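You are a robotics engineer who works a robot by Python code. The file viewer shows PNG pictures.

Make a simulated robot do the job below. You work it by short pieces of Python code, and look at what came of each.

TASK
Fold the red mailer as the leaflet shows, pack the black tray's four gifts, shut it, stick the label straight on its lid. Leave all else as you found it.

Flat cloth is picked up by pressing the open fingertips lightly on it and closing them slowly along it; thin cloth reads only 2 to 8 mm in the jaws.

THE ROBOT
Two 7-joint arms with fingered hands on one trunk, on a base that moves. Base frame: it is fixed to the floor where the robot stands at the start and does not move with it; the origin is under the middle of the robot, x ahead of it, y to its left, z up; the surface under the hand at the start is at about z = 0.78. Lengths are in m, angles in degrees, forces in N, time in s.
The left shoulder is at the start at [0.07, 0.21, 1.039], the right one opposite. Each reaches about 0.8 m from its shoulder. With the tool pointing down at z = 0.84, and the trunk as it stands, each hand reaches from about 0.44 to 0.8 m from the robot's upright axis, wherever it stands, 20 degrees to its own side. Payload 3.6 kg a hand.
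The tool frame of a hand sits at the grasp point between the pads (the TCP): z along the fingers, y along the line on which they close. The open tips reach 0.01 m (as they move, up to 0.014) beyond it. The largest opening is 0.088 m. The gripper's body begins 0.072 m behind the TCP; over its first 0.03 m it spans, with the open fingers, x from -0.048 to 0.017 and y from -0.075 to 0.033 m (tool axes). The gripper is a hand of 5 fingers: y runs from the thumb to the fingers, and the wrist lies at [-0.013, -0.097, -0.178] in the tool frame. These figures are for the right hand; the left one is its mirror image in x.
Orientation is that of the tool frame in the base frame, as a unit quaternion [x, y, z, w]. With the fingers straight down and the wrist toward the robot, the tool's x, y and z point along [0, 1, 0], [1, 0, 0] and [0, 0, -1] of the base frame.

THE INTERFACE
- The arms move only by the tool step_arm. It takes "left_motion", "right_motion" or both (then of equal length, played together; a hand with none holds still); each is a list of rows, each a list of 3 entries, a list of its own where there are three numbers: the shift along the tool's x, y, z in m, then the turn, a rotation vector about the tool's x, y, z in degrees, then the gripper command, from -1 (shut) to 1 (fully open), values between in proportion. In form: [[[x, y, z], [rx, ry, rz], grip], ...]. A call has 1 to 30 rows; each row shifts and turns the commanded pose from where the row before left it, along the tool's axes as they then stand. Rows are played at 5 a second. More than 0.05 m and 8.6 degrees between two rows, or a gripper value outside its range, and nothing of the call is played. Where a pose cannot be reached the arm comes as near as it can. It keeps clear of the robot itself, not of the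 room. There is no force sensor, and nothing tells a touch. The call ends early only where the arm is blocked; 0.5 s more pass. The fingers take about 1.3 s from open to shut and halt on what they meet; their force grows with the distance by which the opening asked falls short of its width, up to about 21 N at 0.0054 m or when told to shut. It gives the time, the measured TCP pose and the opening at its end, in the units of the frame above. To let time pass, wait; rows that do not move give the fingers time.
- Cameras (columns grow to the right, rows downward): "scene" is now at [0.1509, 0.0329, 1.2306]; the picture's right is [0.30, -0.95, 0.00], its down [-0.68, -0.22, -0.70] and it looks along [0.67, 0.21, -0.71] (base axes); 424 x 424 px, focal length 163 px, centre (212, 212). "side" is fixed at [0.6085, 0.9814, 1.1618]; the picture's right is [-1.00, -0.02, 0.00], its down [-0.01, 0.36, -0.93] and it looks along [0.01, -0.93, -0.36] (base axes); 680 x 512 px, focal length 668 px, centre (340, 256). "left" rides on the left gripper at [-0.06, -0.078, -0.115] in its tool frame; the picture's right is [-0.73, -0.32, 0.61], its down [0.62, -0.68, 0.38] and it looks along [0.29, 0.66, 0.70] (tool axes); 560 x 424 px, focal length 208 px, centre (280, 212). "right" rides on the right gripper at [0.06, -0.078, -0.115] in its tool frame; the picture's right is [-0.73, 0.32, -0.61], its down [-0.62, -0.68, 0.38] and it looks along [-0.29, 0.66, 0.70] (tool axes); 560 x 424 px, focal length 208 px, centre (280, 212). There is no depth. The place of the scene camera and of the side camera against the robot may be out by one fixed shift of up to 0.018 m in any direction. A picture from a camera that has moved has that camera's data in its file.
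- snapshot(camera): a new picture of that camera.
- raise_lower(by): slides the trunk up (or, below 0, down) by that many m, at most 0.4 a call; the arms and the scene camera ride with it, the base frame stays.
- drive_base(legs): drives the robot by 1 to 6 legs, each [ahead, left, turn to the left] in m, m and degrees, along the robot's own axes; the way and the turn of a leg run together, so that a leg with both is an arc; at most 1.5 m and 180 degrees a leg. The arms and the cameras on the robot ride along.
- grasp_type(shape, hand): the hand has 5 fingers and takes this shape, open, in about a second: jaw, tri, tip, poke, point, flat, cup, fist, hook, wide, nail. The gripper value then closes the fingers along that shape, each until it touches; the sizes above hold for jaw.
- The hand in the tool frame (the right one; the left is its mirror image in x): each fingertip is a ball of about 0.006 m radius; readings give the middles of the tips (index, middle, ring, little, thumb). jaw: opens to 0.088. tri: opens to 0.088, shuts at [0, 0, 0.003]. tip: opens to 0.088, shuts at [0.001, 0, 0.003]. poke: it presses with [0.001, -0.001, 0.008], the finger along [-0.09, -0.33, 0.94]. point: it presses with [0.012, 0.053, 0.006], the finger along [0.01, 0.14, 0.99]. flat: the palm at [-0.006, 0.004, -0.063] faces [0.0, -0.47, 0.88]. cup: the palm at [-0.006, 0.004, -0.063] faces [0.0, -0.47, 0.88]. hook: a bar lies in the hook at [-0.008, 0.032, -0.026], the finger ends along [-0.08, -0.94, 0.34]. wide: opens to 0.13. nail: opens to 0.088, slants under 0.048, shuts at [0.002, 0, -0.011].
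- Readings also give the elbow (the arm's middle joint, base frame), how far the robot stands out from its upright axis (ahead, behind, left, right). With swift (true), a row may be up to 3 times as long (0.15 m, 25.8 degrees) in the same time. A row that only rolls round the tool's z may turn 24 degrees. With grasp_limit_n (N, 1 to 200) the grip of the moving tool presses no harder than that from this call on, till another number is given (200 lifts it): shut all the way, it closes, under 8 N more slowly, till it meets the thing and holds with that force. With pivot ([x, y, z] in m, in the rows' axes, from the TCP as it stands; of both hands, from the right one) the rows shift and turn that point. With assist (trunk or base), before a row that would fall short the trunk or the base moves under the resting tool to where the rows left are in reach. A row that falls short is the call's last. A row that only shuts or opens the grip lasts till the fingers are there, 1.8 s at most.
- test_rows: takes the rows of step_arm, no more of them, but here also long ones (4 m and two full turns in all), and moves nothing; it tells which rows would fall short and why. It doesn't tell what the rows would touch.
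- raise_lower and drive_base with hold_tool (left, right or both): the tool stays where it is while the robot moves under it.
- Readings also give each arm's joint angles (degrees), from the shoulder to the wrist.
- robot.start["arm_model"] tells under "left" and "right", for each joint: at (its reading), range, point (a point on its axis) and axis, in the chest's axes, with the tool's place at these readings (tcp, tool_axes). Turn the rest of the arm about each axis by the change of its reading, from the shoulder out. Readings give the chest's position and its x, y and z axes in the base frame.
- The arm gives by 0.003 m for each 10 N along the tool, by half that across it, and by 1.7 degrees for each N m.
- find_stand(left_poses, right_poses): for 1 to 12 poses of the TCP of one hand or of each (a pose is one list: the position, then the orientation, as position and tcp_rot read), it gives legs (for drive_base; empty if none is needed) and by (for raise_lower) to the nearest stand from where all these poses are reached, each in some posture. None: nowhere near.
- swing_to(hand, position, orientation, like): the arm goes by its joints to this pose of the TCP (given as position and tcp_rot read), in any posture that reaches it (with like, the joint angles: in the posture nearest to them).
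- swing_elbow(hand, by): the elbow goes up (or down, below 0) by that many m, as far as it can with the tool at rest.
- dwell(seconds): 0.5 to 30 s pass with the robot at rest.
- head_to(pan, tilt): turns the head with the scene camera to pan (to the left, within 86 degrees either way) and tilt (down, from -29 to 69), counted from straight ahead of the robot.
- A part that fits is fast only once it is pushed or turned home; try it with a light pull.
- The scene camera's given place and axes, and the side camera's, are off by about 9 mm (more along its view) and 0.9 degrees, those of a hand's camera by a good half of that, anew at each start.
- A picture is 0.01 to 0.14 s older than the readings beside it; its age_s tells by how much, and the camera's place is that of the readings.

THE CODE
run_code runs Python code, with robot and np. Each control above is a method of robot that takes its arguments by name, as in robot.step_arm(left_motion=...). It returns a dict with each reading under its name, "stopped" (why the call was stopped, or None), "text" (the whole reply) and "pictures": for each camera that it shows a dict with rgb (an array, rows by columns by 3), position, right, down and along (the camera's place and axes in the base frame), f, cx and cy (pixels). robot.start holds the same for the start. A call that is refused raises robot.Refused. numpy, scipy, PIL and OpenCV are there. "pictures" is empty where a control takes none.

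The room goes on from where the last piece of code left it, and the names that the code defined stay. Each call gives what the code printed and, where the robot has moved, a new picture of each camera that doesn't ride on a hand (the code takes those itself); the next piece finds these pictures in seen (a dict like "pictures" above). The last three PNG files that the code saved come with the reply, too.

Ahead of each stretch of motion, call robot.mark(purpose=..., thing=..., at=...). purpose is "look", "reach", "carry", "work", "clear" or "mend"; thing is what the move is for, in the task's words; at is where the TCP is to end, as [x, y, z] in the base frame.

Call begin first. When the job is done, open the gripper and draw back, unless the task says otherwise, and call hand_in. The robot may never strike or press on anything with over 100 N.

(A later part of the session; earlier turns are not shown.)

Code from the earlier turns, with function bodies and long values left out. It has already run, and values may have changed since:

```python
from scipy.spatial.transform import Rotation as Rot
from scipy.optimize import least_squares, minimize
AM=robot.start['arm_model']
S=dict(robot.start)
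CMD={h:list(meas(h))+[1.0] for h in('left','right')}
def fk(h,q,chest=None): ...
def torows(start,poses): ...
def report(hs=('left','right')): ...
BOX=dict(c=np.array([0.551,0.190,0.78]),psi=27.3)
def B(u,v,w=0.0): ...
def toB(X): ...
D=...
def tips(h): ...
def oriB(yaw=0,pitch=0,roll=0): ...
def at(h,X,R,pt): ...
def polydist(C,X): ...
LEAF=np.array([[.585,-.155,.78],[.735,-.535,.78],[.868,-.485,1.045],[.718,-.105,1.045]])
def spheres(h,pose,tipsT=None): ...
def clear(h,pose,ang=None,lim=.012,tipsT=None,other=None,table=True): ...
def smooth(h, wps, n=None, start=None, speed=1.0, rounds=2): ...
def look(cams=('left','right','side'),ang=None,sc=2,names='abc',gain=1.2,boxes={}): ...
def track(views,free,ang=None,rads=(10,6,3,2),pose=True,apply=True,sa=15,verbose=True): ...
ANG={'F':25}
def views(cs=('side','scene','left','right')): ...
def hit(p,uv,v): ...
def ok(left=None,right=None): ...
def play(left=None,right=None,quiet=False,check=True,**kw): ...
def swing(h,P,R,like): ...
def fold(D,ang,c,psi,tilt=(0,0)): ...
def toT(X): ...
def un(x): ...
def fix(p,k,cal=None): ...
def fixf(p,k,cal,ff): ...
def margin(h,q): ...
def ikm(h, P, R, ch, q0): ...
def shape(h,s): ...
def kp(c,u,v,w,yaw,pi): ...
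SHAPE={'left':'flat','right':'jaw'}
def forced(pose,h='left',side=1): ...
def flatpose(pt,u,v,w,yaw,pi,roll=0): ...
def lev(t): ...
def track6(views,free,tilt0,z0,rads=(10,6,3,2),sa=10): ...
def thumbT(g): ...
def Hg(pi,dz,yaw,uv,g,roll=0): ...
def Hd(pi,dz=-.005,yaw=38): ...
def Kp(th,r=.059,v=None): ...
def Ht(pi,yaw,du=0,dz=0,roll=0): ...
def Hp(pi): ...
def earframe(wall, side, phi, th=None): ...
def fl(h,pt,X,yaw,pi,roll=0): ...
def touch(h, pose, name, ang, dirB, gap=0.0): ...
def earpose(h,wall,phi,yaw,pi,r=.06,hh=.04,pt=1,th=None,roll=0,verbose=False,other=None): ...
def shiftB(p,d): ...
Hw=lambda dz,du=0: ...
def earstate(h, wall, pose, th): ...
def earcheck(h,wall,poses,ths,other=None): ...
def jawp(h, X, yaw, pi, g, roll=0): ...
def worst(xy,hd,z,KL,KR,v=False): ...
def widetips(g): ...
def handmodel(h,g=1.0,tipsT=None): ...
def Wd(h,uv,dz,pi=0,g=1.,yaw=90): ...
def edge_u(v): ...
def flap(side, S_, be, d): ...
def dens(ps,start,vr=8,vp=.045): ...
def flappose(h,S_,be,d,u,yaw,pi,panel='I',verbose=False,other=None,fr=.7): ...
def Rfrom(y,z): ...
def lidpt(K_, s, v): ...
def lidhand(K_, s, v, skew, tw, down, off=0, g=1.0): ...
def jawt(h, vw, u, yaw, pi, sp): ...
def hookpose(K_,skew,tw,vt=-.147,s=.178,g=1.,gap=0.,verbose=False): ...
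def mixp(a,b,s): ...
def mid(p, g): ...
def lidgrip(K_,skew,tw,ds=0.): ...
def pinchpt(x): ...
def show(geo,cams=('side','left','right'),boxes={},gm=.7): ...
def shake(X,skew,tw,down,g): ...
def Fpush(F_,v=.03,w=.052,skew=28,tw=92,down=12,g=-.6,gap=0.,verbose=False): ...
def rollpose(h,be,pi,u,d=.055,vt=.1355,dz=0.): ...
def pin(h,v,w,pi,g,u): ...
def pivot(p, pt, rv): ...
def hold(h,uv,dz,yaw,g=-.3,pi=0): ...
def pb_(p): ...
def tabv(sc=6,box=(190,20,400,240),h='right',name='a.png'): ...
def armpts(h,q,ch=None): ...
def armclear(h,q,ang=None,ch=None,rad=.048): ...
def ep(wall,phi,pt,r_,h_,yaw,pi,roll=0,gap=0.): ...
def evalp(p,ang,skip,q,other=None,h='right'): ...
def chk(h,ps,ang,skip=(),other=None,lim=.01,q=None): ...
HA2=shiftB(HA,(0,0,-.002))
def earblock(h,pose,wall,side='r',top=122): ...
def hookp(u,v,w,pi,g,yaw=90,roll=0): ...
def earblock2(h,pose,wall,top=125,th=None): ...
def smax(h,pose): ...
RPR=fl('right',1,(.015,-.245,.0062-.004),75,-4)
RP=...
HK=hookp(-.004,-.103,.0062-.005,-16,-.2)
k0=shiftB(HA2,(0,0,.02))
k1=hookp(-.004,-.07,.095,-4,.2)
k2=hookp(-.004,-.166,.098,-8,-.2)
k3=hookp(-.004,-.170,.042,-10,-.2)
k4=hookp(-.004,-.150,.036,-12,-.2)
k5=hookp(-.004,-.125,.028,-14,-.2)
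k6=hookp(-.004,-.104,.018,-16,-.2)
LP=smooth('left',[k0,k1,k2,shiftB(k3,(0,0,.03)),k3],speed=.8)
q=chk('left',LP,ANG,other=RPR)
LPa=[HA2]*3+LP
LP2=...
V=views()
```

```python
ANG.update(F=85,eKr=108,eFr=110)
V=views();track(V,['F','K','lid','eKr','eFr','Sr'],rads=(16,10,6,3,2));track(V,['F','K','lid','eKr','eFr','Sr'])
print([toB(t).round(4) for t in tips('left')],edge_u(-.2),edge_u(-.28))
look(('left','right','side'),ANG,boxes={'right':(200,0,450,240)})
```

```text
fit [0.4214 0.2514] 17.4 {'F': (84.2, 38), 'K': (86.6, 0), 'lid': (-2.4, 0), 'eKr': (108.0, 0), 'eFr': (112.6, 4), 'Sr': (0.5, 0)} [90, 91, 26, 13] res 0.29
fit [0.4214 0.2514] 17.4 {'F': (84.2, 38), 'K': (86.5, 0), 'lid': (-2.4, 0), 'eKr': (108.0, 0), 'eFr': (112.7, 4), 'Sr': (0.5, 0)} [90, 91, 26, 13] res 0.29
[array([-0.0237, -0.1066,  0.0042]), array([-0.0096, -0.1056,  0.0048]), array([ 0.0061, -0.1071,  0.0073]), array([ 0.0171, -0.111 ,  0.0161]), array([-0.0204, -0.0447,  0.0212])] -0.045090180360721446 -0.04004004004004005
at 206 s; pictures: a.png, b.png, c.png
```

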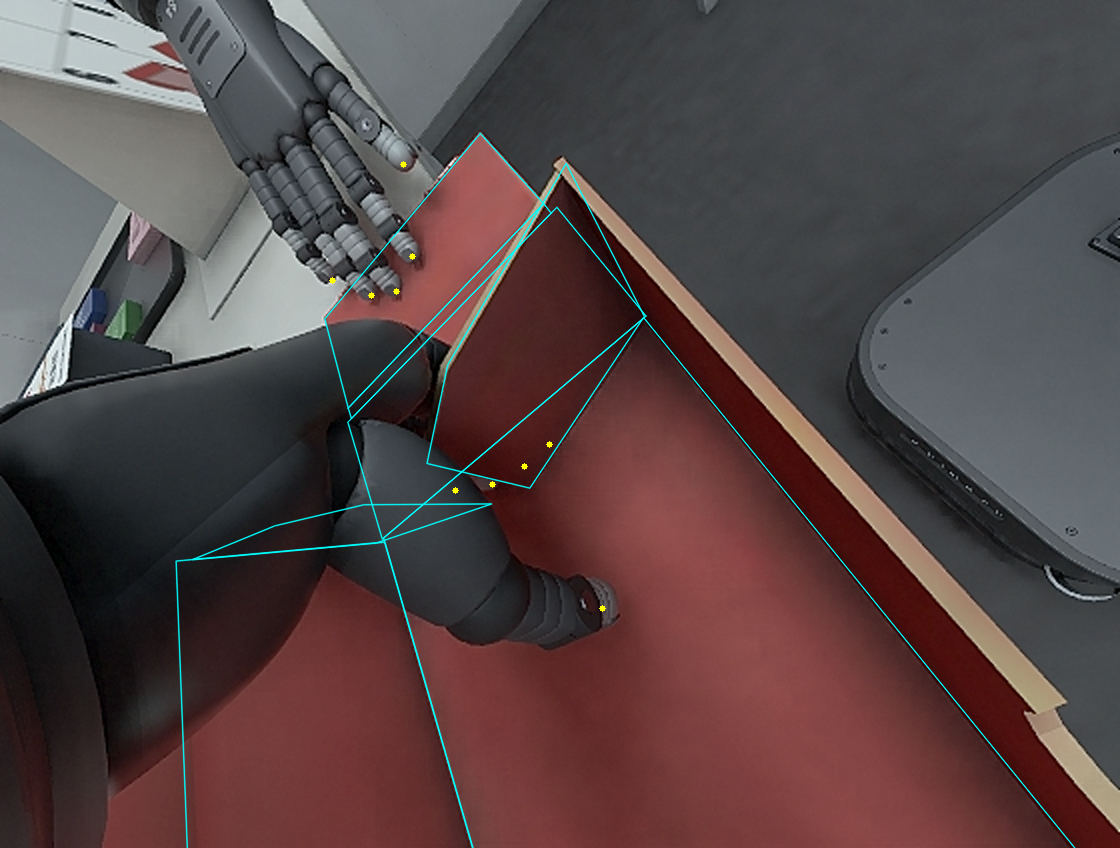

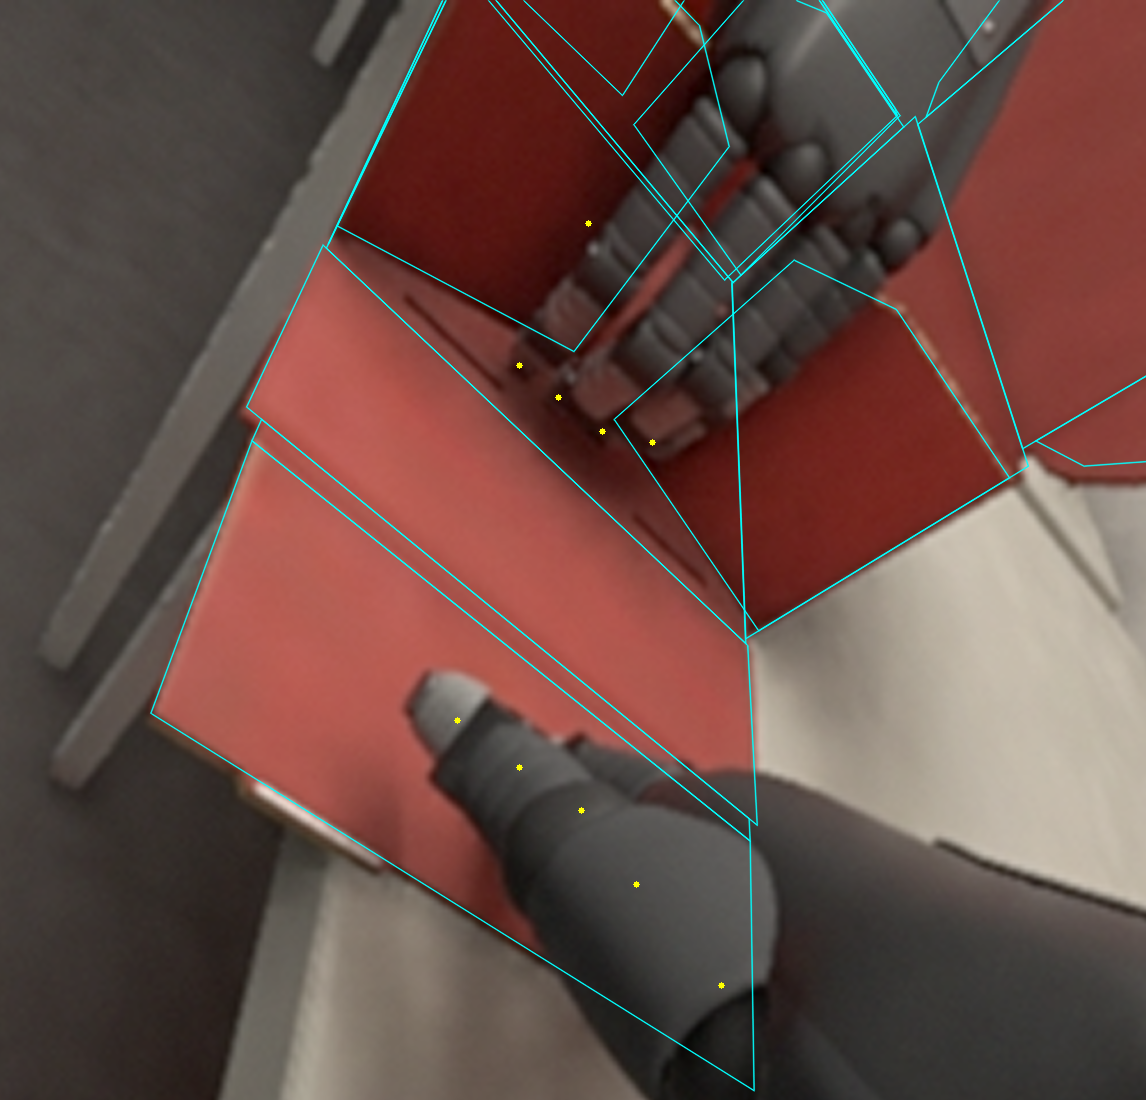

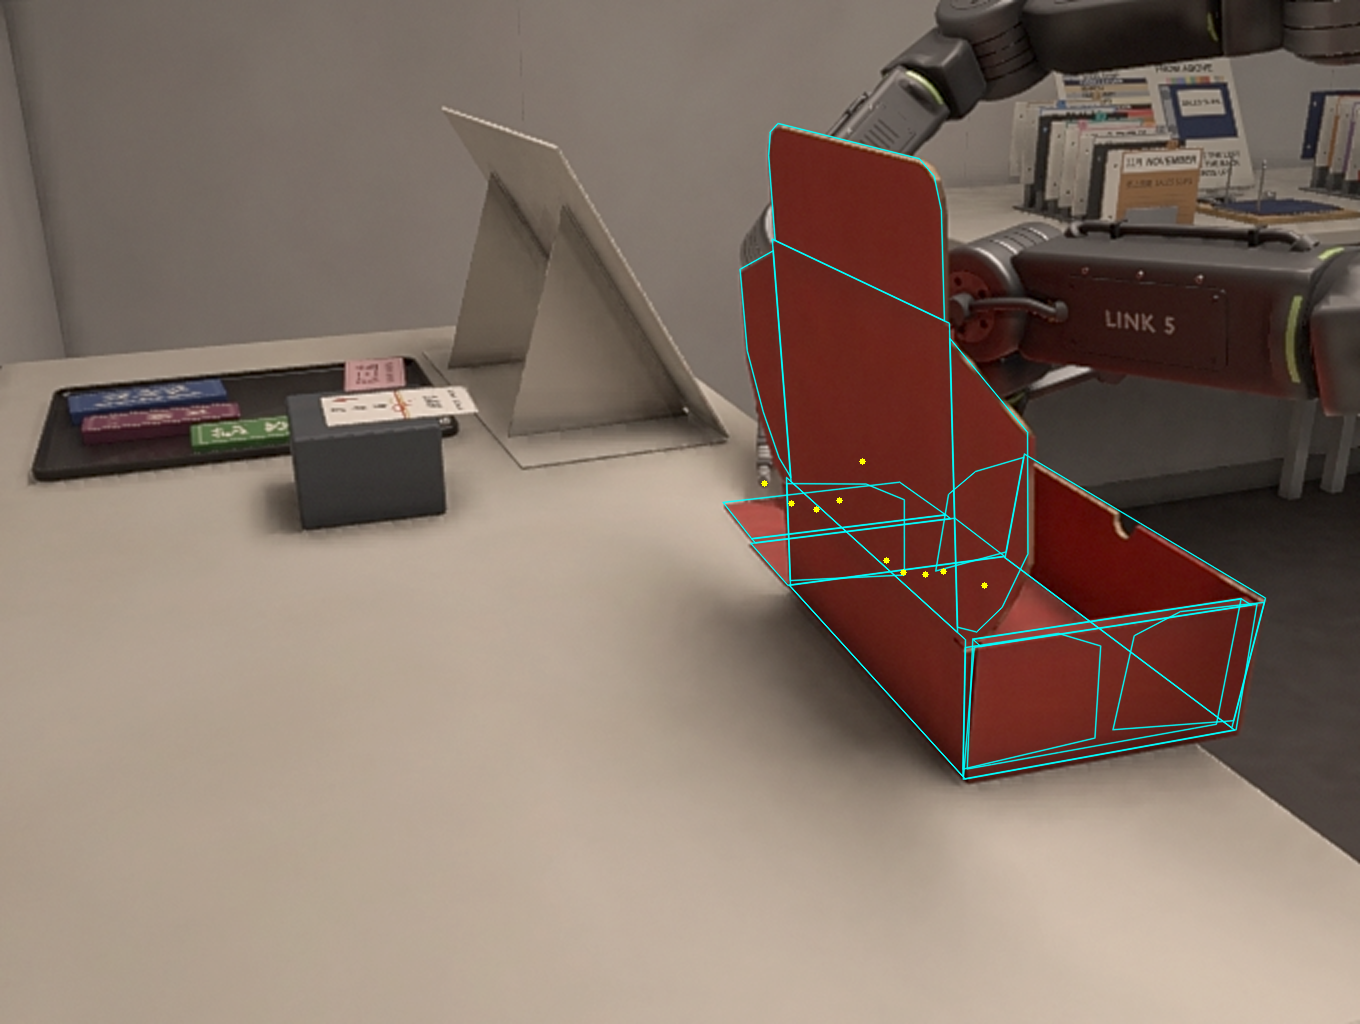

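```python
SHAPE['right']='jaw'
def midT(g): s=(1-g)/2;return np.array([-.009,.050*(1-s)+.006*s,.003])
def jt(X,yaw,pi,g=1.,roll=0):
    R=oriB(yaw,pi,roll);return (at('right',B(*X),R,midT(g)),R,g)
def liftpose(S_,be,d,u,yaw,pi,g=1.,fr=.7,gap=0.):
    ang=dict(ANG,Sr=S_,Rr=be*fr,Ir=be*(1-fr))
    s=np.radians(S_);r=s+np.radians(be*fr);i=s+np.radians(be)
    X=np.array([u,-(D['a']+D['hs']*np.cos(s)+D['ws']*np.cos(r)+d*np.cos(i)),D['hs']*np.sin(s)+D['ws']*np.sin(r)+d*np.sin(i)]);n=np.array([0,-np.sin(i),-np.cos(i)])
    p=jt(X+n*.009,yaw,pi,g);p,nm,sh,c=touch('right',p,'Ir',ang,-n,gap)
    return p,ang,'%s s%.0f %s'%(nm,sh*1000,toB(c).round(3))
HKn=shiftB(tuple(CMD['left']),(0,0,-.003))
for q in (np.array(S['right_joint angles'],float),np.array([0,40,-30,110,90,0,-80.])):
  for a in [(0,0,.035,-.066,25,62),(8,0,.035,-.066,30,60),(18,0,.038,-.062,40,57),(30,0,.042,-.055,52,52),(45,0,.046,-.04,65,46),(64,0,.05,-.02,76,40)]:
    p,ang,t=liftpose(*a);q,e,c=evalp(p,ang,'Ir',q,HKn)
    print(a,t,q.round(),round(e,1),c)
  print()
SHAPE['right']='flat'
```

```text
(0, 0, 0.035, -0.066, 25, 62) m s-16 [-0.083 -0.252 -0.008] [-15.  50. -45.  86.  49.  59. -12.] 0.0 []
(8, 0, 0.035, -0.066, 30, 60) m s-16 [-0.081 -0.256  0.009] [-16.  56. -44.  91.  47.  56.  -9.] 0.0 ['table~rt 13']
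(18, 0, 0.038, -0.062, 40, 57) m s-18 [-0.08  -0.264  0.035] [-12.  65. -47.  93.  42.  54.   2.] 0.0 []
(30, 0, 0.042, -0.055, 52, 52) m s-16 [-0.072 -0.268  0.07 ] [ -4.  73. -51.  96.  31.  50.  17.] 0.0 []
(45, 0, 0.046, -0.04, 65, 46) m s-8 [-0.048 -0.246  0.106] [ 10.  78. -53.  98.  11.  47.  40.] 0.0 []
(64, 0, 0.05, -0.02, 76, 40) m s-3 [-0.021 -0.2    0.132] [ 27.  76. -58.  99. -13.  48.  67.] 0.0 []

(0, 0, 0.035, -0.066, 25, 62) m s-16 [-0.083 -0.252 -0.008] [-19.  48. -39.  86.  44.  57.  -9.] 0.0 []
(8, 0, 0.035, -0.066, 30, 60) m s-16 [-0.081 -0.256  0.009] [-19.  54. -39.  91.  43.  54.  -6.] 0.0 ['table~rt 13']
(18, 0, 0.038, -0.062, 40, 57) m s-18 [-0.08  -0.264  0.035] [-15.  63. -42.  93.  38.  52.   4.] 0.0 []
(30, 0, 0.042, -0.055, 52, 52) m s-16 [-0.072 -0.268  0.07 ] [ -8.  72. -46.  96.  28.  49.  19.] 0.0 []
(45, 0, 0.046, -0.04, 65, 46) m s-8 [-0.048 -0.246  0.106] [  6.  78. -49.  98.   9.  47.  42.] 0.0 []
(64, 0, 0.05, -0.02, 76, 40) m s-3 [-0.021 -0.2    0.132] [ 25.  75. -54.  99. -14.  48.  68.] 0.0 []
at 206 s; pictures: none, as the robot has not moved
```

```python
SHAPE['right']='jaw'
LIFT=[(0,0,.035,-.064,25,64),(8,0,.035,-.064,29,62),(18,0,.037,-.060,38,59),(30,0,.040,-.052,50,54),(45,0,.045,-.038,63,48),(64,0,.05,-.02,75,42)]
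LF=[liftpose(*a)[0] for a in LIFT]
ROLL=[(78,0,.052,-.008,82,35),(90,0,.055,0,86,30),(90,25,.056,.004,88,27),(90,50,.056,.006,88,24),(90,75,.056,.006,88,22)]
RL=[liftpose(*a)[0] for a in ROLL]+[rollpose('right',b,pi,-.003) for b,pi in((95,22),(120,14),(145,6),(165,0))]
W0=shiftB(LF[0],(-.004,0,-.012));W1=shiftB(W0,(-.055,-.02,.005))
RSt=(B(-.16,-.33,.06),oriB(40,35),1.)
up=shiftB(tuple(CMD['right']),(-.01,0,.04))
PA=smooth('right',[up,RSt]);PB=smooth('right',[W1,W0],start=PA[-1])
print(len(PA),len(PB));print(ok(None,PA));print(ok(None,PA+PB));print(ok(None,PA+PB+dens(LF,PB[-1])));print(ok(None,PA+PB+dens(LF+RL,PB[-1])))
t=robot.test_rows(right_motion=torows(CMD['right'],(PA+PB+dens(LF+RL,PB[-1]))[1::2]));print(t['text'])
SHAPE['right']='flat'
```

```text
8 6
OK
OK
OK
right hand would fall short: row 14, 15, 16, 17 (row 14: the arm would meet the other arm; short by 0.006 m and 1.0 degrees; another posture of the arm reaches the last pose; with assist the robot looks for a place from which the 
right hand would fall short: row 14, 15, 16, 17 (row 14: the arm would meet the other arm; short by 0.006 m and 1.0 degrees; another posture of the arm reaches the last pose; with assist the robot looks for a place from which the rows are in reach)
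right fingertips at the last pose, as now bent (base frame): [[0.419, 0.216, 0.832], [0.434, 0.23, 0.83], [0.454, 0.228, 0.831], [0.478, 0.215, 0.841], [0.406, 0.176, 0.85]]
at 206 s; pictures: scene, side
```

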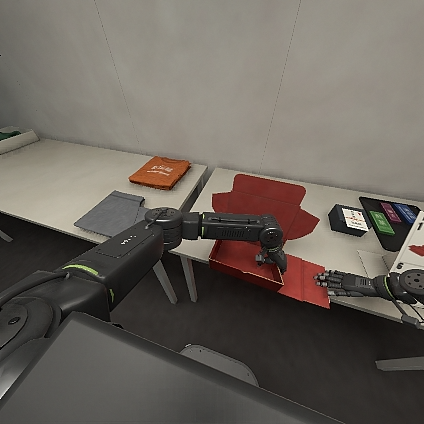

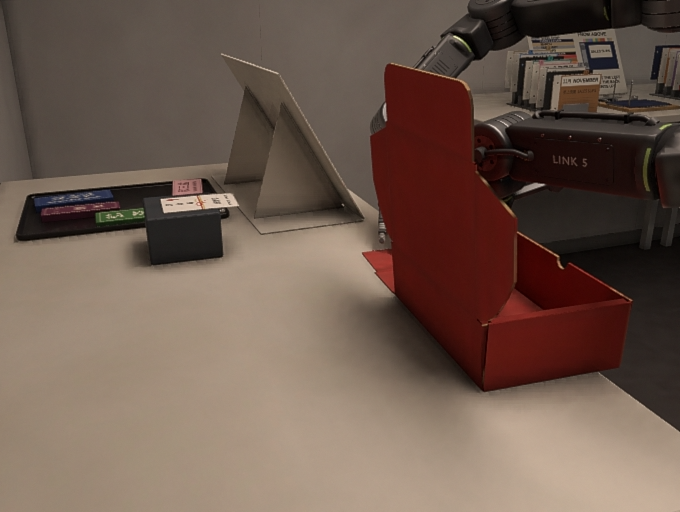

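```python
ANG.update(Sr=0,Rr=0,Ir=0)
chk('right',PA,ANG,other=HKn)
SHAPE['right']='jaw'
chk('right',PB,ANG,other=HKn,q=np.array([0,60,-60,100,90,20,-60.]))
HB=hold('left',(-.005,.035),-.006,90,-.2,2)
print(clear('left',HB,ANG))
RA=PA+PB+dens(LF,PB[-1]);RB=dens(RL,RA[-1])
Lmove=smooth('left',[shiftB(HKn,(0,-.01,.09)),shiftB(HB,(0,0,.09)),HB],start=HKn)
print(ok([HKn]*len(RA)+Lmove+[HB]*len(RB),RA+[RA[-1]]*len(Lmove)+RB))
SHAPE['right']='flat'
```

```text
r 5 [-0.123 -0.331  0.052] [ 106.  113. -143.  119.  146.  -25.  -99.] 0.0 []
  r 6 [-0.141 -0.33   0.056] [ 111.  125. -145.  121.  142.  -29.  -99.] 0.0 []
  r 7 [-0.16 -0.33  0.06] [ 112.  135. -146.  122.  144.  -31. -103.] 0.0 []
['base~tht -8', 'table~tht -3']
OK
at 206 s; pictures: scene, side
```

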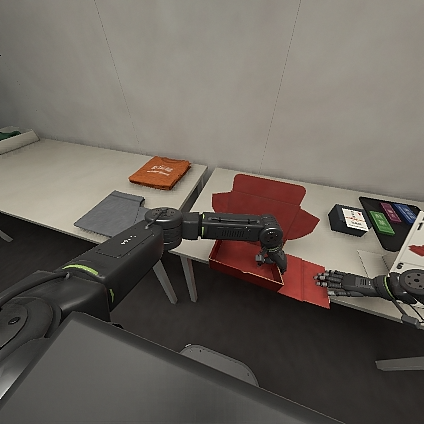

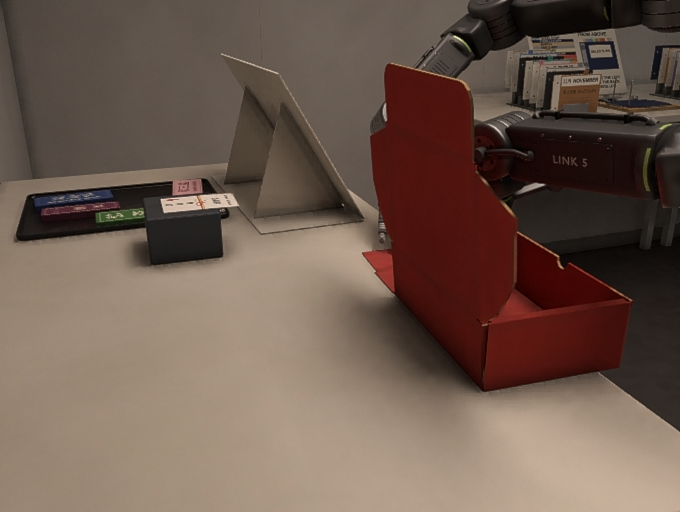

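```python
robot.mark(purpose='reach',thing='right side wall (under its overhang)',at=W0[0].round(3).tolist())
play(left=[HKn],right=PA)
shape('right','jaw');SHAPE['right']='jaw'
PB=smooth('right',[W1,W0],speed=.9)
print(ok(None,PB+dens(LF,PB[-1])))
look(('left','right','side'),ANG)
```

```text
left pos [0.4264 0.1723 0.7996] err mm [ 2.4 -0.5  6.3] deg [-0.9 -0.6 -0.1] open 0.052 q [ 65.   8. -87.  80.  73. -65. -22.]
right pos [ 0.3675 -0.1115  0.8421] err mm [-0.1 -0.1 -1.4] deg [ 0.3 -0.  -0. ] open 0.0 q [ 106.  128. -146.  122.  162.  -28. -118.]
None [[0.0047, 0.0478, 0.0029], [-0.0095, 0.0523, 0.003], [-0.023, 0.0563, -0.0016], [-0.0374, 0.0495, -0.0174], [0.0085, -0.0436, 0.003]] 0.0829
right hand would fall short: row 1, 2, 3, 4, 5, 6 (row 1: joint 3, 5 at its end (1 is at the shoulder); short by 0.03 m and 6.0 degrees; another posture of the arm reaches the last pose; with assist the robot looks for a place fro
at 209 s; pictures: scene, side, a.png, b.png, c.png
```

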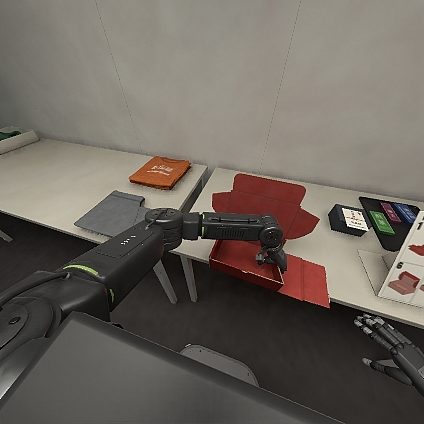

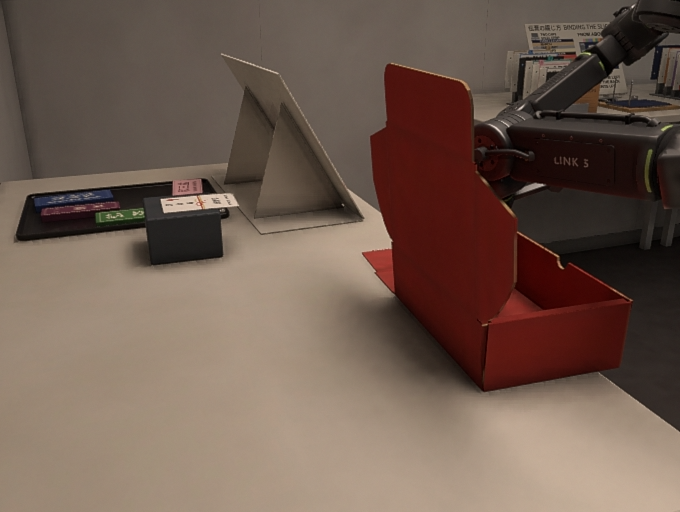

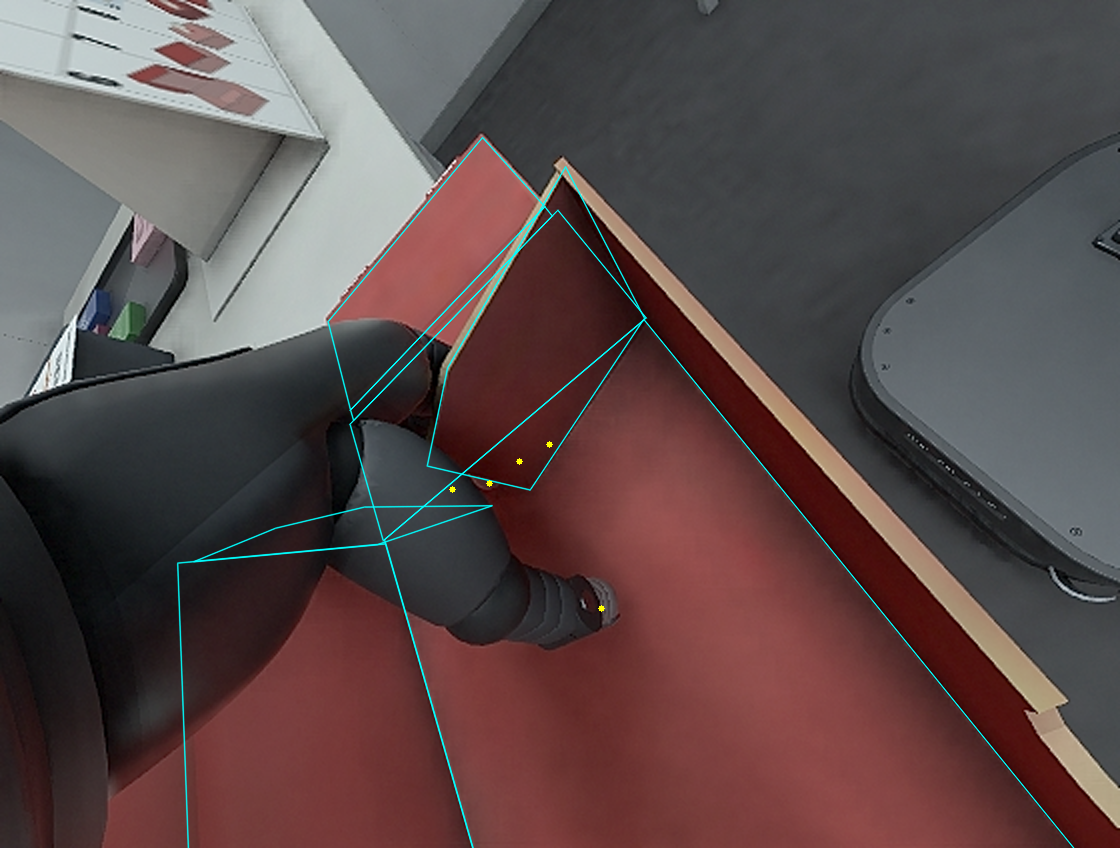

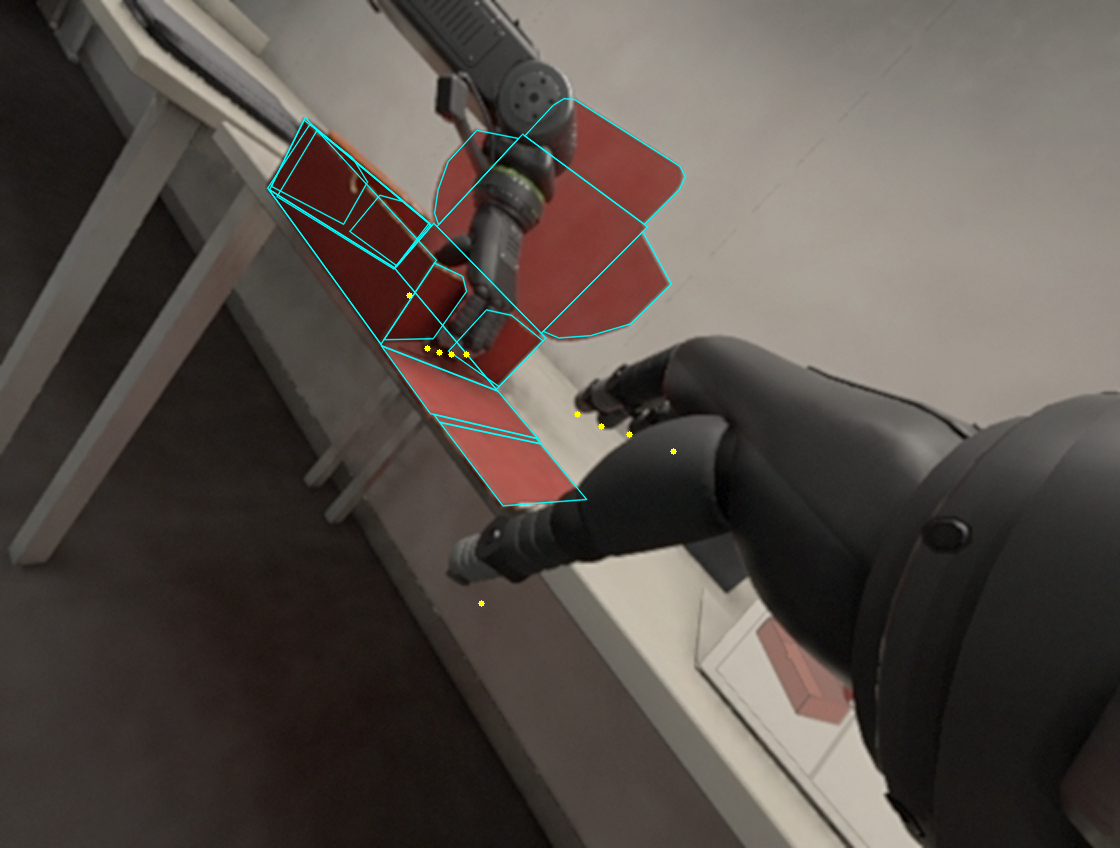

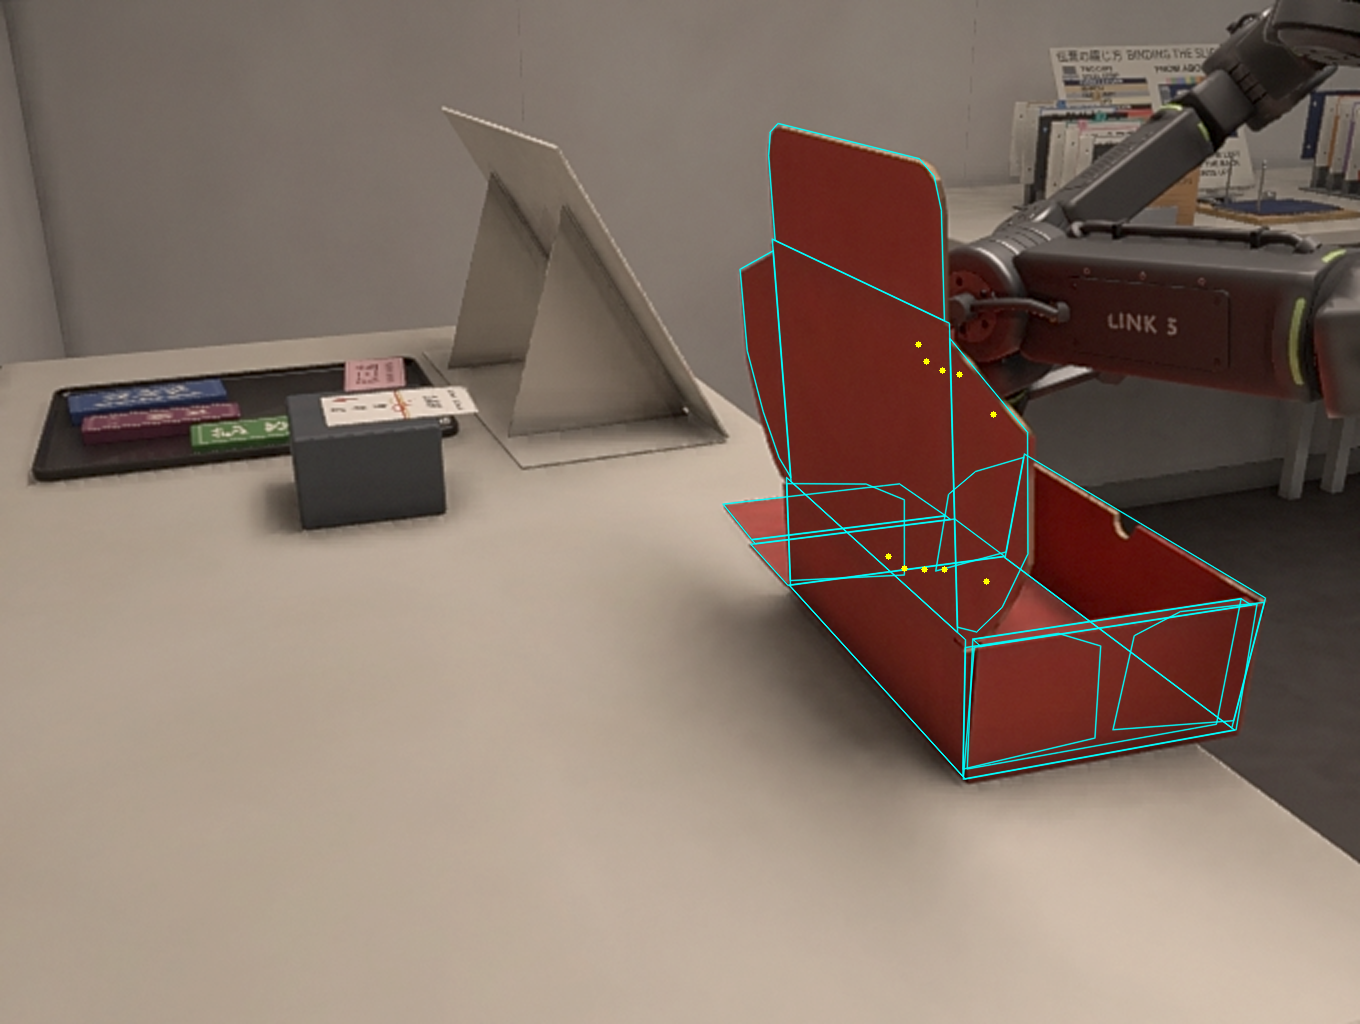

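```python
def ikel(h,P,R,ez,q0,ch=None):
    r=np.array(AM[h]['range'],float)
    def f(q):
        p,T,pts=fk(h,q,ch)
        return np.r_[(p-P)*1000,np.degrees(Rot.from_matrix(T@R.T).as_rotvec())*2,(pts[3][2]-ez)*200,(q-q0)*.002]
    s=least_squares(f,np.clip(q0,r[:,0]+.5,r[:,1]-.5),bounds=(r[:,0],r[:,1]),max_nfev=80);return s.x,np.linalg.norm(s.fun[:6]),fk(h,s.x,ch)[2][3]
q=np.array(S['right_joint angles'],float);print(S['right_elbow'])
P_,R_=CMD['right'][:2]
for ez in np.arange(S['right_elbow'][2],.9,-.03):
    q,e,el=ikel('right',P_,R_,ez,q);print(round(ez,3),q.round(),round(e,1),el.round(3),armclear('right',q,ANG))
```

```text
[0.0522, -0.3694, 1.0873]
1.087 [ 106.  128. -146.  122.  162.  -28. -118.] 0.0 [ 0.053 -0.373  1.087] []
1.057 [ 113.  134. -146.  122.  144.  -31. -102.] 0.0 [ 0.03  -0.358  1.057] []
1.027 [ 119.  141. -145.  122.  131.  -37.  -91.] 0.0 [ 0.012 -0.339  1.027] []
0.997 [ 124.  147. -144.  122.  121.  -44.  -84.] 0.1 [-0.001 -0.316  0.999] []
0.967 [ 125.  147. -144.  122.  121.  -45.  -83.] 1.9 [ 0.001 -0.316  0.996] []
0.937 [ 126.  147. -144.  121.  120.  -46.  -83.] 3.6 [ 0.004 -0.315  0.993] []
0.907 [ 127.  147. -144.  121.  120.  -47.  -82.] 5.4 [ 0.006 -0.314  0.99 ] []
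at 209 s; pictures: none, as the robot has not moved
```

```python
def simswing(h,q1,ang,other=None,n=21,pr=True):
    q0=np.array(S[h+'_joint angles'],float);worst=[]
    for s in np.linspace(0,1,n):
        q=q0*(1-s)+q1*s;P_,T_,pts=fk(h,q);p=(P_,T_,CMD[h][2])
        c=clear(h,p,ang,lim=.06,other=other)+armclear(h,q,ang)
        if pr: print(round(s,2),toB(P_).round(3),c)
        worst+=c
    return worst
W1=shiftB(W0,(-.075,-.02,.01))
for q0 in ([-15,50,-45,86,49,59,-12],[-30,50,-20,100,40,50,0],[0,60,-70,90,70,60,-30]):
    q1,e=ikm('right',W1[0],W1[1],None,np.array(q0,float));print(q1.round(),e,fk('right',q1)[2][3].round(3),simswing('right',q1,ANG,HKn,pr=False))
simswing('right',ikm('right',W1[0],W1[1],None,np.array([-15,50,-45,86,49,59,-12.]))[0],ANG,HKn,11)
```

```text
[-36.  40. -20.  85.  25.  62.   1.] 0.00681620548104979 [ 0.068 -0.297  0.946] ['table~rt 55', 'table~mt 38', 'table~it 22', 'leaf~rt 45', 'table~it 11', 'leaf~rt 35', 'table~it 8', 'leaf~lt 46', 'table~it 4', 'Ir~i 44', 'leaf~tht 57', 'table~tht -6', 'Ir~it 16', 'table~th -9', 'Ir~it -7', 'table~th -9', 'Sr~it 50', 'Rr~it 42', 'Ir~it -6', 'table~it -5', 'Sr~it 33', 'Rr~it 25', 'Ir~it -5', 'table~it -5', 'Sr~it 22', 'Rr~it 14', 'Ir~it -6', 'table~it -6', 'Sr~it 18', 'Rr~it 10', 'Ir~it -7', 'table~it -7', 'Sr~it 20', 'Rr~it 12', 'Ir~it -7', 'table~mt -6', 'Sr~it 27', 'Rr~it 19', 'Ir~r -8', 'table~rt 15', 'Sr~it 45', 'Rr~it 41', 'Ir~rt 20', 'table~rt 52']
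[-39.  32.  -9.  85.  11.  59.  10.] 0.00810577537248422 [ 0.036 -0.275  0.934] ['table~mt 51', 'table~mt 35', 'leaf~rt 56', 'table~it 25', 'leaf~rt 45', 'table~it 24', 'leaf~lt 56', 'table~tht 9', 'Ir~it 41', 'leaf~tht 44', 'table~tht -0', 'Ir~it 18', 'leaf~tht 59', 'table~tht -6', 'Sr~it 59', 'Rr~it 52', 'Ir~it 17', 'table~tht -9', 'Sr~it 37', 'Rr~it 30', 'Ir~th 12', 'table~th -6', 'Sr~it 24', 'Rr~it 21', 'Ir~th -9', 'table~th -8', 'ARM~table 26', 'ARM~Ir 18', 'Sr~it 21', 'Rr~it 20', 'Ir~th -9', 'table~th -11', 'ARM~table 26', 'ARM~Ir 4', 'Sr~it 19', 'Rr~it 19', 'Ir~th -13', 'table~th -1', 'ARM~Ir 5', 'Sr~it 14', 'Rr~it 14', 'Ir~th -3', 'table~it 18', 'ARM~Ir 24', 'Sr~it 8', 'Rr~it 5', 'Ir~it 5', 'table~it 10', 'Sr~it 14', 'Rr~it 6', 'Ir~it -6', 'table~rt 8', 'Sr~it 36', 'Rr~it 32', 'Ir~rt 11', 'table~rt 45']
[-32.  45. -30.  85.  35.  65.  -5.] 0.034213726148456455 [ 0.094 -0.308  0.954] ['table~rt 59', 'table~rt 42', 'table~mt 24', 'leaf~rt 57', 'table~it 8', 'leaf~rt 36', 'table~it -0', 'leaf~rt 27', 'table~it -5', 'leaf~lt 41', 'table~it -5', 'Ir~i 46', 'table~mt -7', 'Ir~i 21', 'table~it -7', 'Ir~i -2', 'table~mt -7', 'Rr~i 54', 'Ir~i -8', 'table~i -8', 'Sr~i 48', 'Rr~i 40', 'Ir~rt -7', 'table~i -7', 'Sr~i 40', 'Rr~i 32', 'Ir~m -8', 'table~mt -7', 'Sr~i 37', 'Rr~i 29', 'Ir~r -8', 'table~rt -1', 'Sr~it 38', 'Rr~it 31', 'Ir~m 0', 'table~rt 23', 'Sr~it 52', 'Rr~it 48', 'Ir~rt 25', 'table~rt 56']
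0.0 [-0.161 -0.332  0.06 ] []
0.1 [-0.158 -0.405  0.032] []
0.2 [-0.129 -0.454  0.023] ['table~rt 55']
0.3 [-0.08  -0.464  0.019] ['table~it 22']
0.4 [-0.032 -0.435  0.009] ['leaf~rt 35', 'table~it 8']
0.5 [ 0.001 -0.381 -0.006] ['Ir~i 44', 'leaf~tht 57', 'table~tht -6']
0.6 [ 0.01  -0.322 -0.02 ] ['Ir~it -7', 'table~th -9']
0.7 [-0.003 -0.276 -0.032] ['Sr~it 33', 'Rr~it 25', 'Ir~it -5', 'table~it -5']
0.8 [-0.037 -0.253 -0.043] ['Sr~it 18', 'Rr~it 10', 'Ir~it -7', 'table~it -7']
0.9 [-0.092 -0.252 -0.056] ['Sr~it 27', 'Rr~it 19', 'Ir~r -8', 'table~rt 15']
1.0 [-0.169 -0.266 -0.071] []
at 209 s; pictures: none, as the robot has not moved
```

```python
TABLEP=np.array([[.258,.53,.778],[.713,-.68,.778],[1.36,-.44,.778],[.905,.77,.778]])
def swingscore(h,q1,ang,other=None,n=15,q0=None,extra=()):
    q0=np.array(S[h+'_joint angles'],float) if q0 is None else q0
    polys=[v[0] for v in fold(D,ang,BOX['c'],BOX['psi'])[0].values()]+[LEAF,TABLEP]+list(extra)
    Pa=fk(h,q0)[0];Pb=fk(h,q1)[0];mn=9;dev=0;sink=0;body=9
    for s in np.linspace(0,1,n):
        q=q0*(1-s)+q1*s;P_,T_,pts=fk(h,q);C,r,_=spheres(h,(P_,T_,CMD[h][2]));A_=armpts(h,q);C=np.r_[C[::2],A_];r=np.r_[r[::2],[.048]*len(A_)]
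        mn=min(mn,min((polydist(C,X)-r).min() for X in polys))
        if other is not None:
            C2,r2,_=spheres('right' if h=='left' else 'left',other);mn=min(mn,(np.linalg.norm(C[:,None]-C2[None],axis=2)-r[:,None]-r2[None]).min())
        t=np.clip((P_-Pa)@(Pb-Pa)/max((Pb-Pa)@(Pb-Pa),1e-9),0,1);dev=max(dev,np.linalg.norm(P_-Pa-t*(Pb-Pa)));sink=max(sink,min(Pa[2],Pb[2])-P_[2])
    return mn,dev,sink
res=[]
for X in [(-.2,-.28,.0),(-.2,-.28,.08),(-.16,-.3,.14),(-.25,-.28,.0),(-.25,-.3,.08),(-.2,-.33,.16)]:
  for yaw,pi in [(25,64),(40,50),(40,35)]:
    for q0 in ([-15,50,-45,86,49,59,-12],[-50,60,-10,110,100,0,-60],[20,80,-70,110,100,0,-60]):
        R=oriB(yaw,pi);q1,e=ikm('right',B(*X),R,None,np.array(q0,float))
        if e<1: res.append((swingscore('right',q1,ANG,HKn),X,yaw,pi,q1.round()))
res.sort(key=lambda r:-r[0][0])
for r_ in res[:14]: print(np.round(r_[0],3),r_[1:])
```

```text
[0.098 0.154 0.022] ((-0.16, -0.3, 0.14), 40, 35, array([ -6., 121., -65., 138.,  74.,  52., -11.]))
[0.098 0.006 0.   ] ((-0.2, -0.33, 0.16), 40, 35, array([  95.,  143., -121.,  137.,  146.,  -36.,  -92.]))
[0.097 0.14  0.033] ((-0.2, -0.28, 0.08), 40, 35, array([-17., 108., -65., 135.,  75.,  55., -26.]))
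[0.095 0.11  0.022] ((-0.16, -0.3, 0.14), 40, 35, array([ 22., 117., -83., 138.,  64.,  38.,  -3.]))
[0.092 0.111 0.04 ] ((-0.2, -0.28, 0.08), 40, 35, array([ 13., 106., -89., 135.,  69.,  46., -22.]))
[0.092 0.143 0.053] ((-0.25, -0.3, 0.08), 40, 35, array([  7., 109., -95., 134.,  62.,  57., -22.]))
[0.092 0.156 0.021] ((-0.25, -0.28, 0.0), 40, 35, array([-25.,  92., -66., 122.,  68.,  57., -30.]))
[0.091 0.136 0.055] ((-0.25, -0.3, 0.08), 40, 35, array([  16.,  110., -102.,  134.,   60.,   54.,  -20.]))
[0.091 0.127 0.036] ((-0.16, -0.3, 0.14), 40, 50, array([ 25., 109., -93., 130.,  59.,  56.,  -6.]))
[0.09  0.147 0.022] ((-0.25, -0.28, 0.0), 40, 35, array([  1.,  92., -91., 122.,  67.,  56., -29.]))
[0.089 0.134 0.043] ((-0.2, -0.33, 0.16), 40, 50, array([  45.,  120., -112.,  130.,   43.,   57.,    8.]))
[0.088 0.13  0.057] ((-0.2, -0.28, 0.08), 40, 50, array([  23.,   98., -103.,  126.,   59.,   63.,  -18.]))
[0.085 0.145 0.075] ((-0.25, -0.3, 0.08), 40, 50, array([  37.,  102., -125.,  124.,   51.,   69.,  -17.]))
[0.085 0.145 0.075] ((-0.25, -0.3, 0.08), 40, 50, array([  37.,  102., -125.,  124.,   51.,   69.,  -17.]))
at 209 s; pictures: none, as the robot has not moved
```

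```python
res=[]
for X in [(-.25,-.28,-.04),(-.22,-.28,-.02),(-.28,-.28,-.05),(-.25,-.24,-.04),(-.2,-.24,.02),(-.25,-.2,-.02)]:
  for yaw,pi in [(25,40),(40,35),(30,50),(15,45),(25,60)]:
    R=oriB(yaw,pi)
    for ez in (.95,1.0,1.06):
        q1,e,el=ikel('right',B(*X),R,ez,np.array([-20,70,-50,110,60,55,-20.]))
        if e<1 and margin('right',q1).min()>10: res.append((swingscore('right',q1,ANG,HKn,11),X,yaw,pi,q1.round()))
good=[r_ for r_ in res if r_[0][0]>.06 and r_[0][1]<.19 and r_[0][2]<.045];good.sort(key=lambda r:r[4][1])
for r_ in good[:10]: print(np.round(r_[0],3),r_[1:])
```

```text
at 209 s; pictures: none, as the robot has not moved
```

```python
res.sort(key=lambda r:-r[0][0])
print(len(res))
for r_ in res[:25]: print(np.round(r_[0],3),r_[1:])
```

```text
20
[0.057 0.122 0.026] ((-0.25, -0.24, -0.04), 25, 40, array([-44.,  69., -44., 118.,  71.,  56., -42.]))
[0.054 0.17  0.024] ((-0.25, -0.28, -0.04), 30, 50, array([-36.,  72., -53., 105.,  58.,  69., -25.]))
[0.052 0.138 0.027] ((-0.22, -0.28, -0.02), 15, 45, array([-32.,  74., -57., 118.,  80.,  71., -41.]))
[0.044 0.161 0.028] ((-0.28, -0.28, -0.05), 30, 50, array([-51.,  64., -36., 102.,  48.,  67., -20.]))
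[0.042 0.127 0.03 ] ((-0.25, -0.28, -0.04), 15, 45, array([-53.,  63., -34., 113.,  68.,  63., -36.]))
[0.028 0.098 0.043] ((-0.2, -0.24, 0.02), 15, 45, array([-39.,  73., -46., 129.,  85.,  64., -52.]))
[0.013 0.284 0.   ] ((-0.22, -0.28, -0.02), 25, 60, array([-52.,   8.,  22., 103., -29.,  58.,  43.]))
[0.012 0.287 0.   ] ((-0.25, -0.28, -0.04), 25, 60, array([-52.,   5.,  23.,  97., -30.,  65.,  42.]))
[0.009 0.135 0.025] ((-0.22, -0.28, -0.02), 30, 50, array([-55.,  67., -23., 110.,  51.,  57., -18.]))
[0.008 0.123 0.045] ((-0.25, -0.2, -0.02), 25, 60, array([-44.,  53., -39., 108.,  46.,  64., -30.]))
[-0.003  0.327  0.   ] ((-0.25, -0.28, -0.04), 40, 35, array([-52.,   4.,  34., 114., -72.,  63.,  78.]))
[-0.011  0.307  0.   ] ((-0.22, -0.28, -0.02), 30, 50, array([-52.,   6.,  28., 110., -48.,  55.,  61.]))
[-0.012  0.318  0.   ] ((-0.22, -0.28, -0.02), 40, 35, array([-51.,   9.,  31., 118., -72.,  57.,  84.]))
[-0.016  0.345  0.   ] ((-0.2, -0.24, 0.02), 25, 40, array([-52.,  -8.,  30., 131., -81.,  49.,  89.]))
[-0.025  0.306  0.   ] ((-0.2, -0.24, 0.02), 40, 35, array([-51.,   8.,  28., 129., -81.,  52.,  97.]))
[-0.026  0.377  0.   ] ((-0.25, -0.2, -0.02), 40, 35, array([-51., -13.,  31., 126., -87.,  67.,  82.]))
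[-0.032  0.309  0.   ] ((-0.2, -0.24, 0.02), 30, 50, array([-52.,  -0.,  26., 122., -59.,  50.,  72.]))
[-0.037  0.345  0.   ] ((-0.22, -0.28, -0.02), 25, 40, array([-52.,  -3.,  32., 119., -68.,  50.,  78.]))
[-0.041  0.343  0.   ] ((-0.25, -0.24, -0.04), 40, 35, array([-52.,  -1.,  30., 119., -77.,  61.,  79.]))
[-0.05   0.292  0.   ] ((-0.2, -0.24, 0.02), 25, 60, array([-53.,   0.,  22., 115., -40.,  52.,  53.]))
at 209 s; pictures: none, as the robot has not moved
```

```python
Xs=B(-.25,-.26,-.02);Rs=oriB(32,38)
for ez in (1.0,1.03,1.06):
    q1,e,el=ikel('right',Xs,Rs,ez,np.array([-35,78,-52,120,70,56,-36.]));print(ez,q1.round(),round(e,1),np.round(swingscore('right',q1,ANG,HKn,21),3))
q1,e,el=ikel('right',Xs,Rs,1.03,np.array([-35,78,-52,120,70,56,-36.]))
sc_=swingscore('right',q1,ANG,HKn,21)
if sc_[0]>.06 and e<1:
    robot.mark(purpose='mend',thing='right arm posture, on the way to the right side wall',at=Xs.round(3).tolist())
    swing('right',Xs,Rs,q1)
    report()
    PB=smooth('right',[shiftB(W0,(-.06,-.01,.0)),W0],speed=.9)
    print(ok(None,PB+dens(LF,PB[-1])))
```

```text
1.0 [  46.   74. -147.  119.   82.   79.  -42.] 6.6 [0.076 0.138 0.042]
1.03 [  47.   76. -147.  119.   82.   77.  -42.] 4.3 [0.076 0.136 0.041]
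1.06 [  48.   77. -147.  120.   81.   75.  -41.] 2.1 [0.077 0.133 0.041]
at 209 s; pictures: none, as the robot has not moved
```

```python
def ikq(h,P,R,j,val,q0,ch=None):
    r=np.array(AM[h]['range'],float)
    def f(q):
        p,T,pts=fk(h,q,ch)
        return np.r_[(p-P)*1000,np.degrees(Rot.from_matrix(T@R.T).as_rotvec())*2,(q[j]-val),(q-q0)*.002]
    s=least_squares(f,np.clip(q0,r[:,0]+.5,r[:,1]-.5),bounds=(r[:,0],r[:,1]),max_nfev=80);return s.x,np.linalg.norm(s.fun[:6]),fk(h,s.x,ch)[2][3]
for j1 in (-50,-40,-30,-20):
    q1,e,el=ikq('right',Xs,Rs,0,j1,np.array([-35,78,-52,120,70,56,-36.]));print(j1,q1.round(),round(e,1),el.round(3),np.round(swingscore('right',q1,ANG,HKn,21),3))
```

```text
-50 [-50.  79. -39. 121.  69.  56. -36.] 0.0 [ 0.18  -0.372  1.093] [0.068 0.135 0.027]
-40 [-40.  81. -50. 121.  71.  58. -37.] 0.0 [ 0.192 -0.369  1.093] [0.075 0.14  0.026]
-30 [-30.  82. -61. 121.  72.  60. -37.] 0.0 [ 0.2   -0.367  1.093] [0.08  0.143 0.025]
-20 [-20.  83. -72. 121.  73.  61. -38.] 0.0 [ 0.207 -0.364  1.092] [0.084 0.144 0.024]
at 209 s; pictures: none, as the robot has not moved
```

```python
q1,e,el=ikq('right',Xs,Rs,0,-42,np.array([-35,78,-52,120,70,56,-36.]))
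robot.mark(purpose='mend',thing='right arm posture, on the way to the right side wall',at=Xs.round(3).tolist())
swing('right',Xs,Rs,q1)
report()
PB=smooth('right',[shiftB(W0,(-.06,-.01,.0)),W0],speed=.9)
print(ok(None,PB+dens(LF,PB[-1])))
q=np.array(S['right_joint angles'],float)
for p in PB+LF:
    q,e=ikm('right',p[0],p[1],None,q);print(q.round(),round(e,1))
```

```text
None
right pos [ 0.2601 -0.0711  0.7636] err mm [-0.7  0.4  0.1] deg [ 0.1 -0.3  0.1] open 0.0865 q [-43.  81. -47. 120.  70.  58. -36.]
[-0.2  0.2 -0.1]
left pos [0.4255 0.1721 0.8005] err mm [ 1.5 -0.7  7.2] deg [-0.8 -0.5  0.1] open 0.0515 q [ 65.   8. -86.  80.  73. -65. -22.]
right pos [ 0.2601 -0.0711  0.7636] err mm [-0.5  0.2  0.2] deg [ 0.1 -0.3  0.1] open 0.0865 q [-43.  81. -47. 120.  70.  58. -36.]
OK
[-41.  73. -43. 113.  63.  57. -30.] 0.0
[-40.  63. -37. 105.  53.  56. -22.] 0.0
[-38.  52. -30.  96.  41.  56. -12.] 0.0
[-35.  39. -19.  87.  23.  57.   2.] 0.0
[-30.  33. -17.  82.  16.  56.   7.] 0.0
[-25.  33. -18.  80.  16.  54.   8.] 0.0
[-26.  34. -17.  83.  17.  51.   8.] 0.0
[-28.  39. -16.  89.  17.  48.  11.] 0.0
[-27.  49. -18.  92.  16.  47.  19.] 0.0
[-22.  62. -23.  95.  12.  46.  30.] 0.0
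[ -9.  72. -30.  98.   1.  46.  47.] 0.0
[ 12.  72. -39.  98. -19.  49.  71.] 0.0
at 213 s; pictures: scene, side
```

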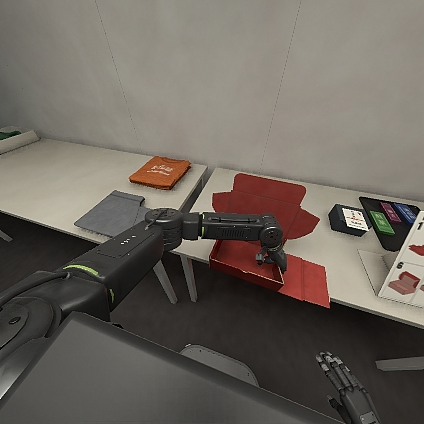

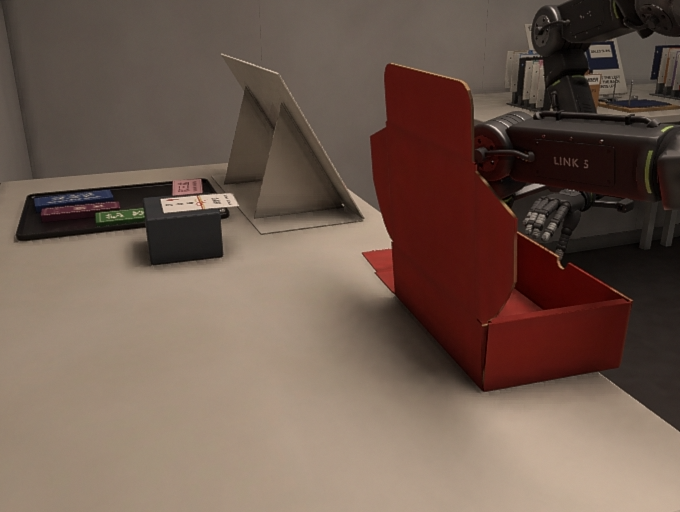

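```python
print([toB(W0[0]+W0[1]@t).round(3) for t in np.array(S['right_fingertips'])],edge_u(-.26))
robot.mark(purpose='reach',thing='right side wall (under its overhang)',at=W0[0].round(3).tolist())
play(left=[HKn],right=PB)
print(ok(None,dens(LF,PB[-1])))
look(('left','right','side'),ANG)
```

```text
[array([-0.076, -0.232, -0.041]), array([-0.067, -0.245, -0.037]), array([-0.065, -0.258, -0.037]), array([-0.073, -0.277, -0.035]), array([-0.113, -0.256, -0.127])] -0.04208416833667335
left pos [0.4259 0.1728 0.801 ] err mm [ 1.9 -0.   7.7] deg [-1.  -0.7  0. ] open 0.0535 q [ 65.   8. -86.  80.  73. -65. -22.]
right pos [ 0.4053 -0.0119  0.7027] err mm [-0.2  0.1  0.4] deg [-0.1  0.   0. ] open 0.0865 q [-12.  48. -49.  80.  48.  64. -10.]
OK
at 215 s; pictures: scene, side, a.png, b.png, c.png
```

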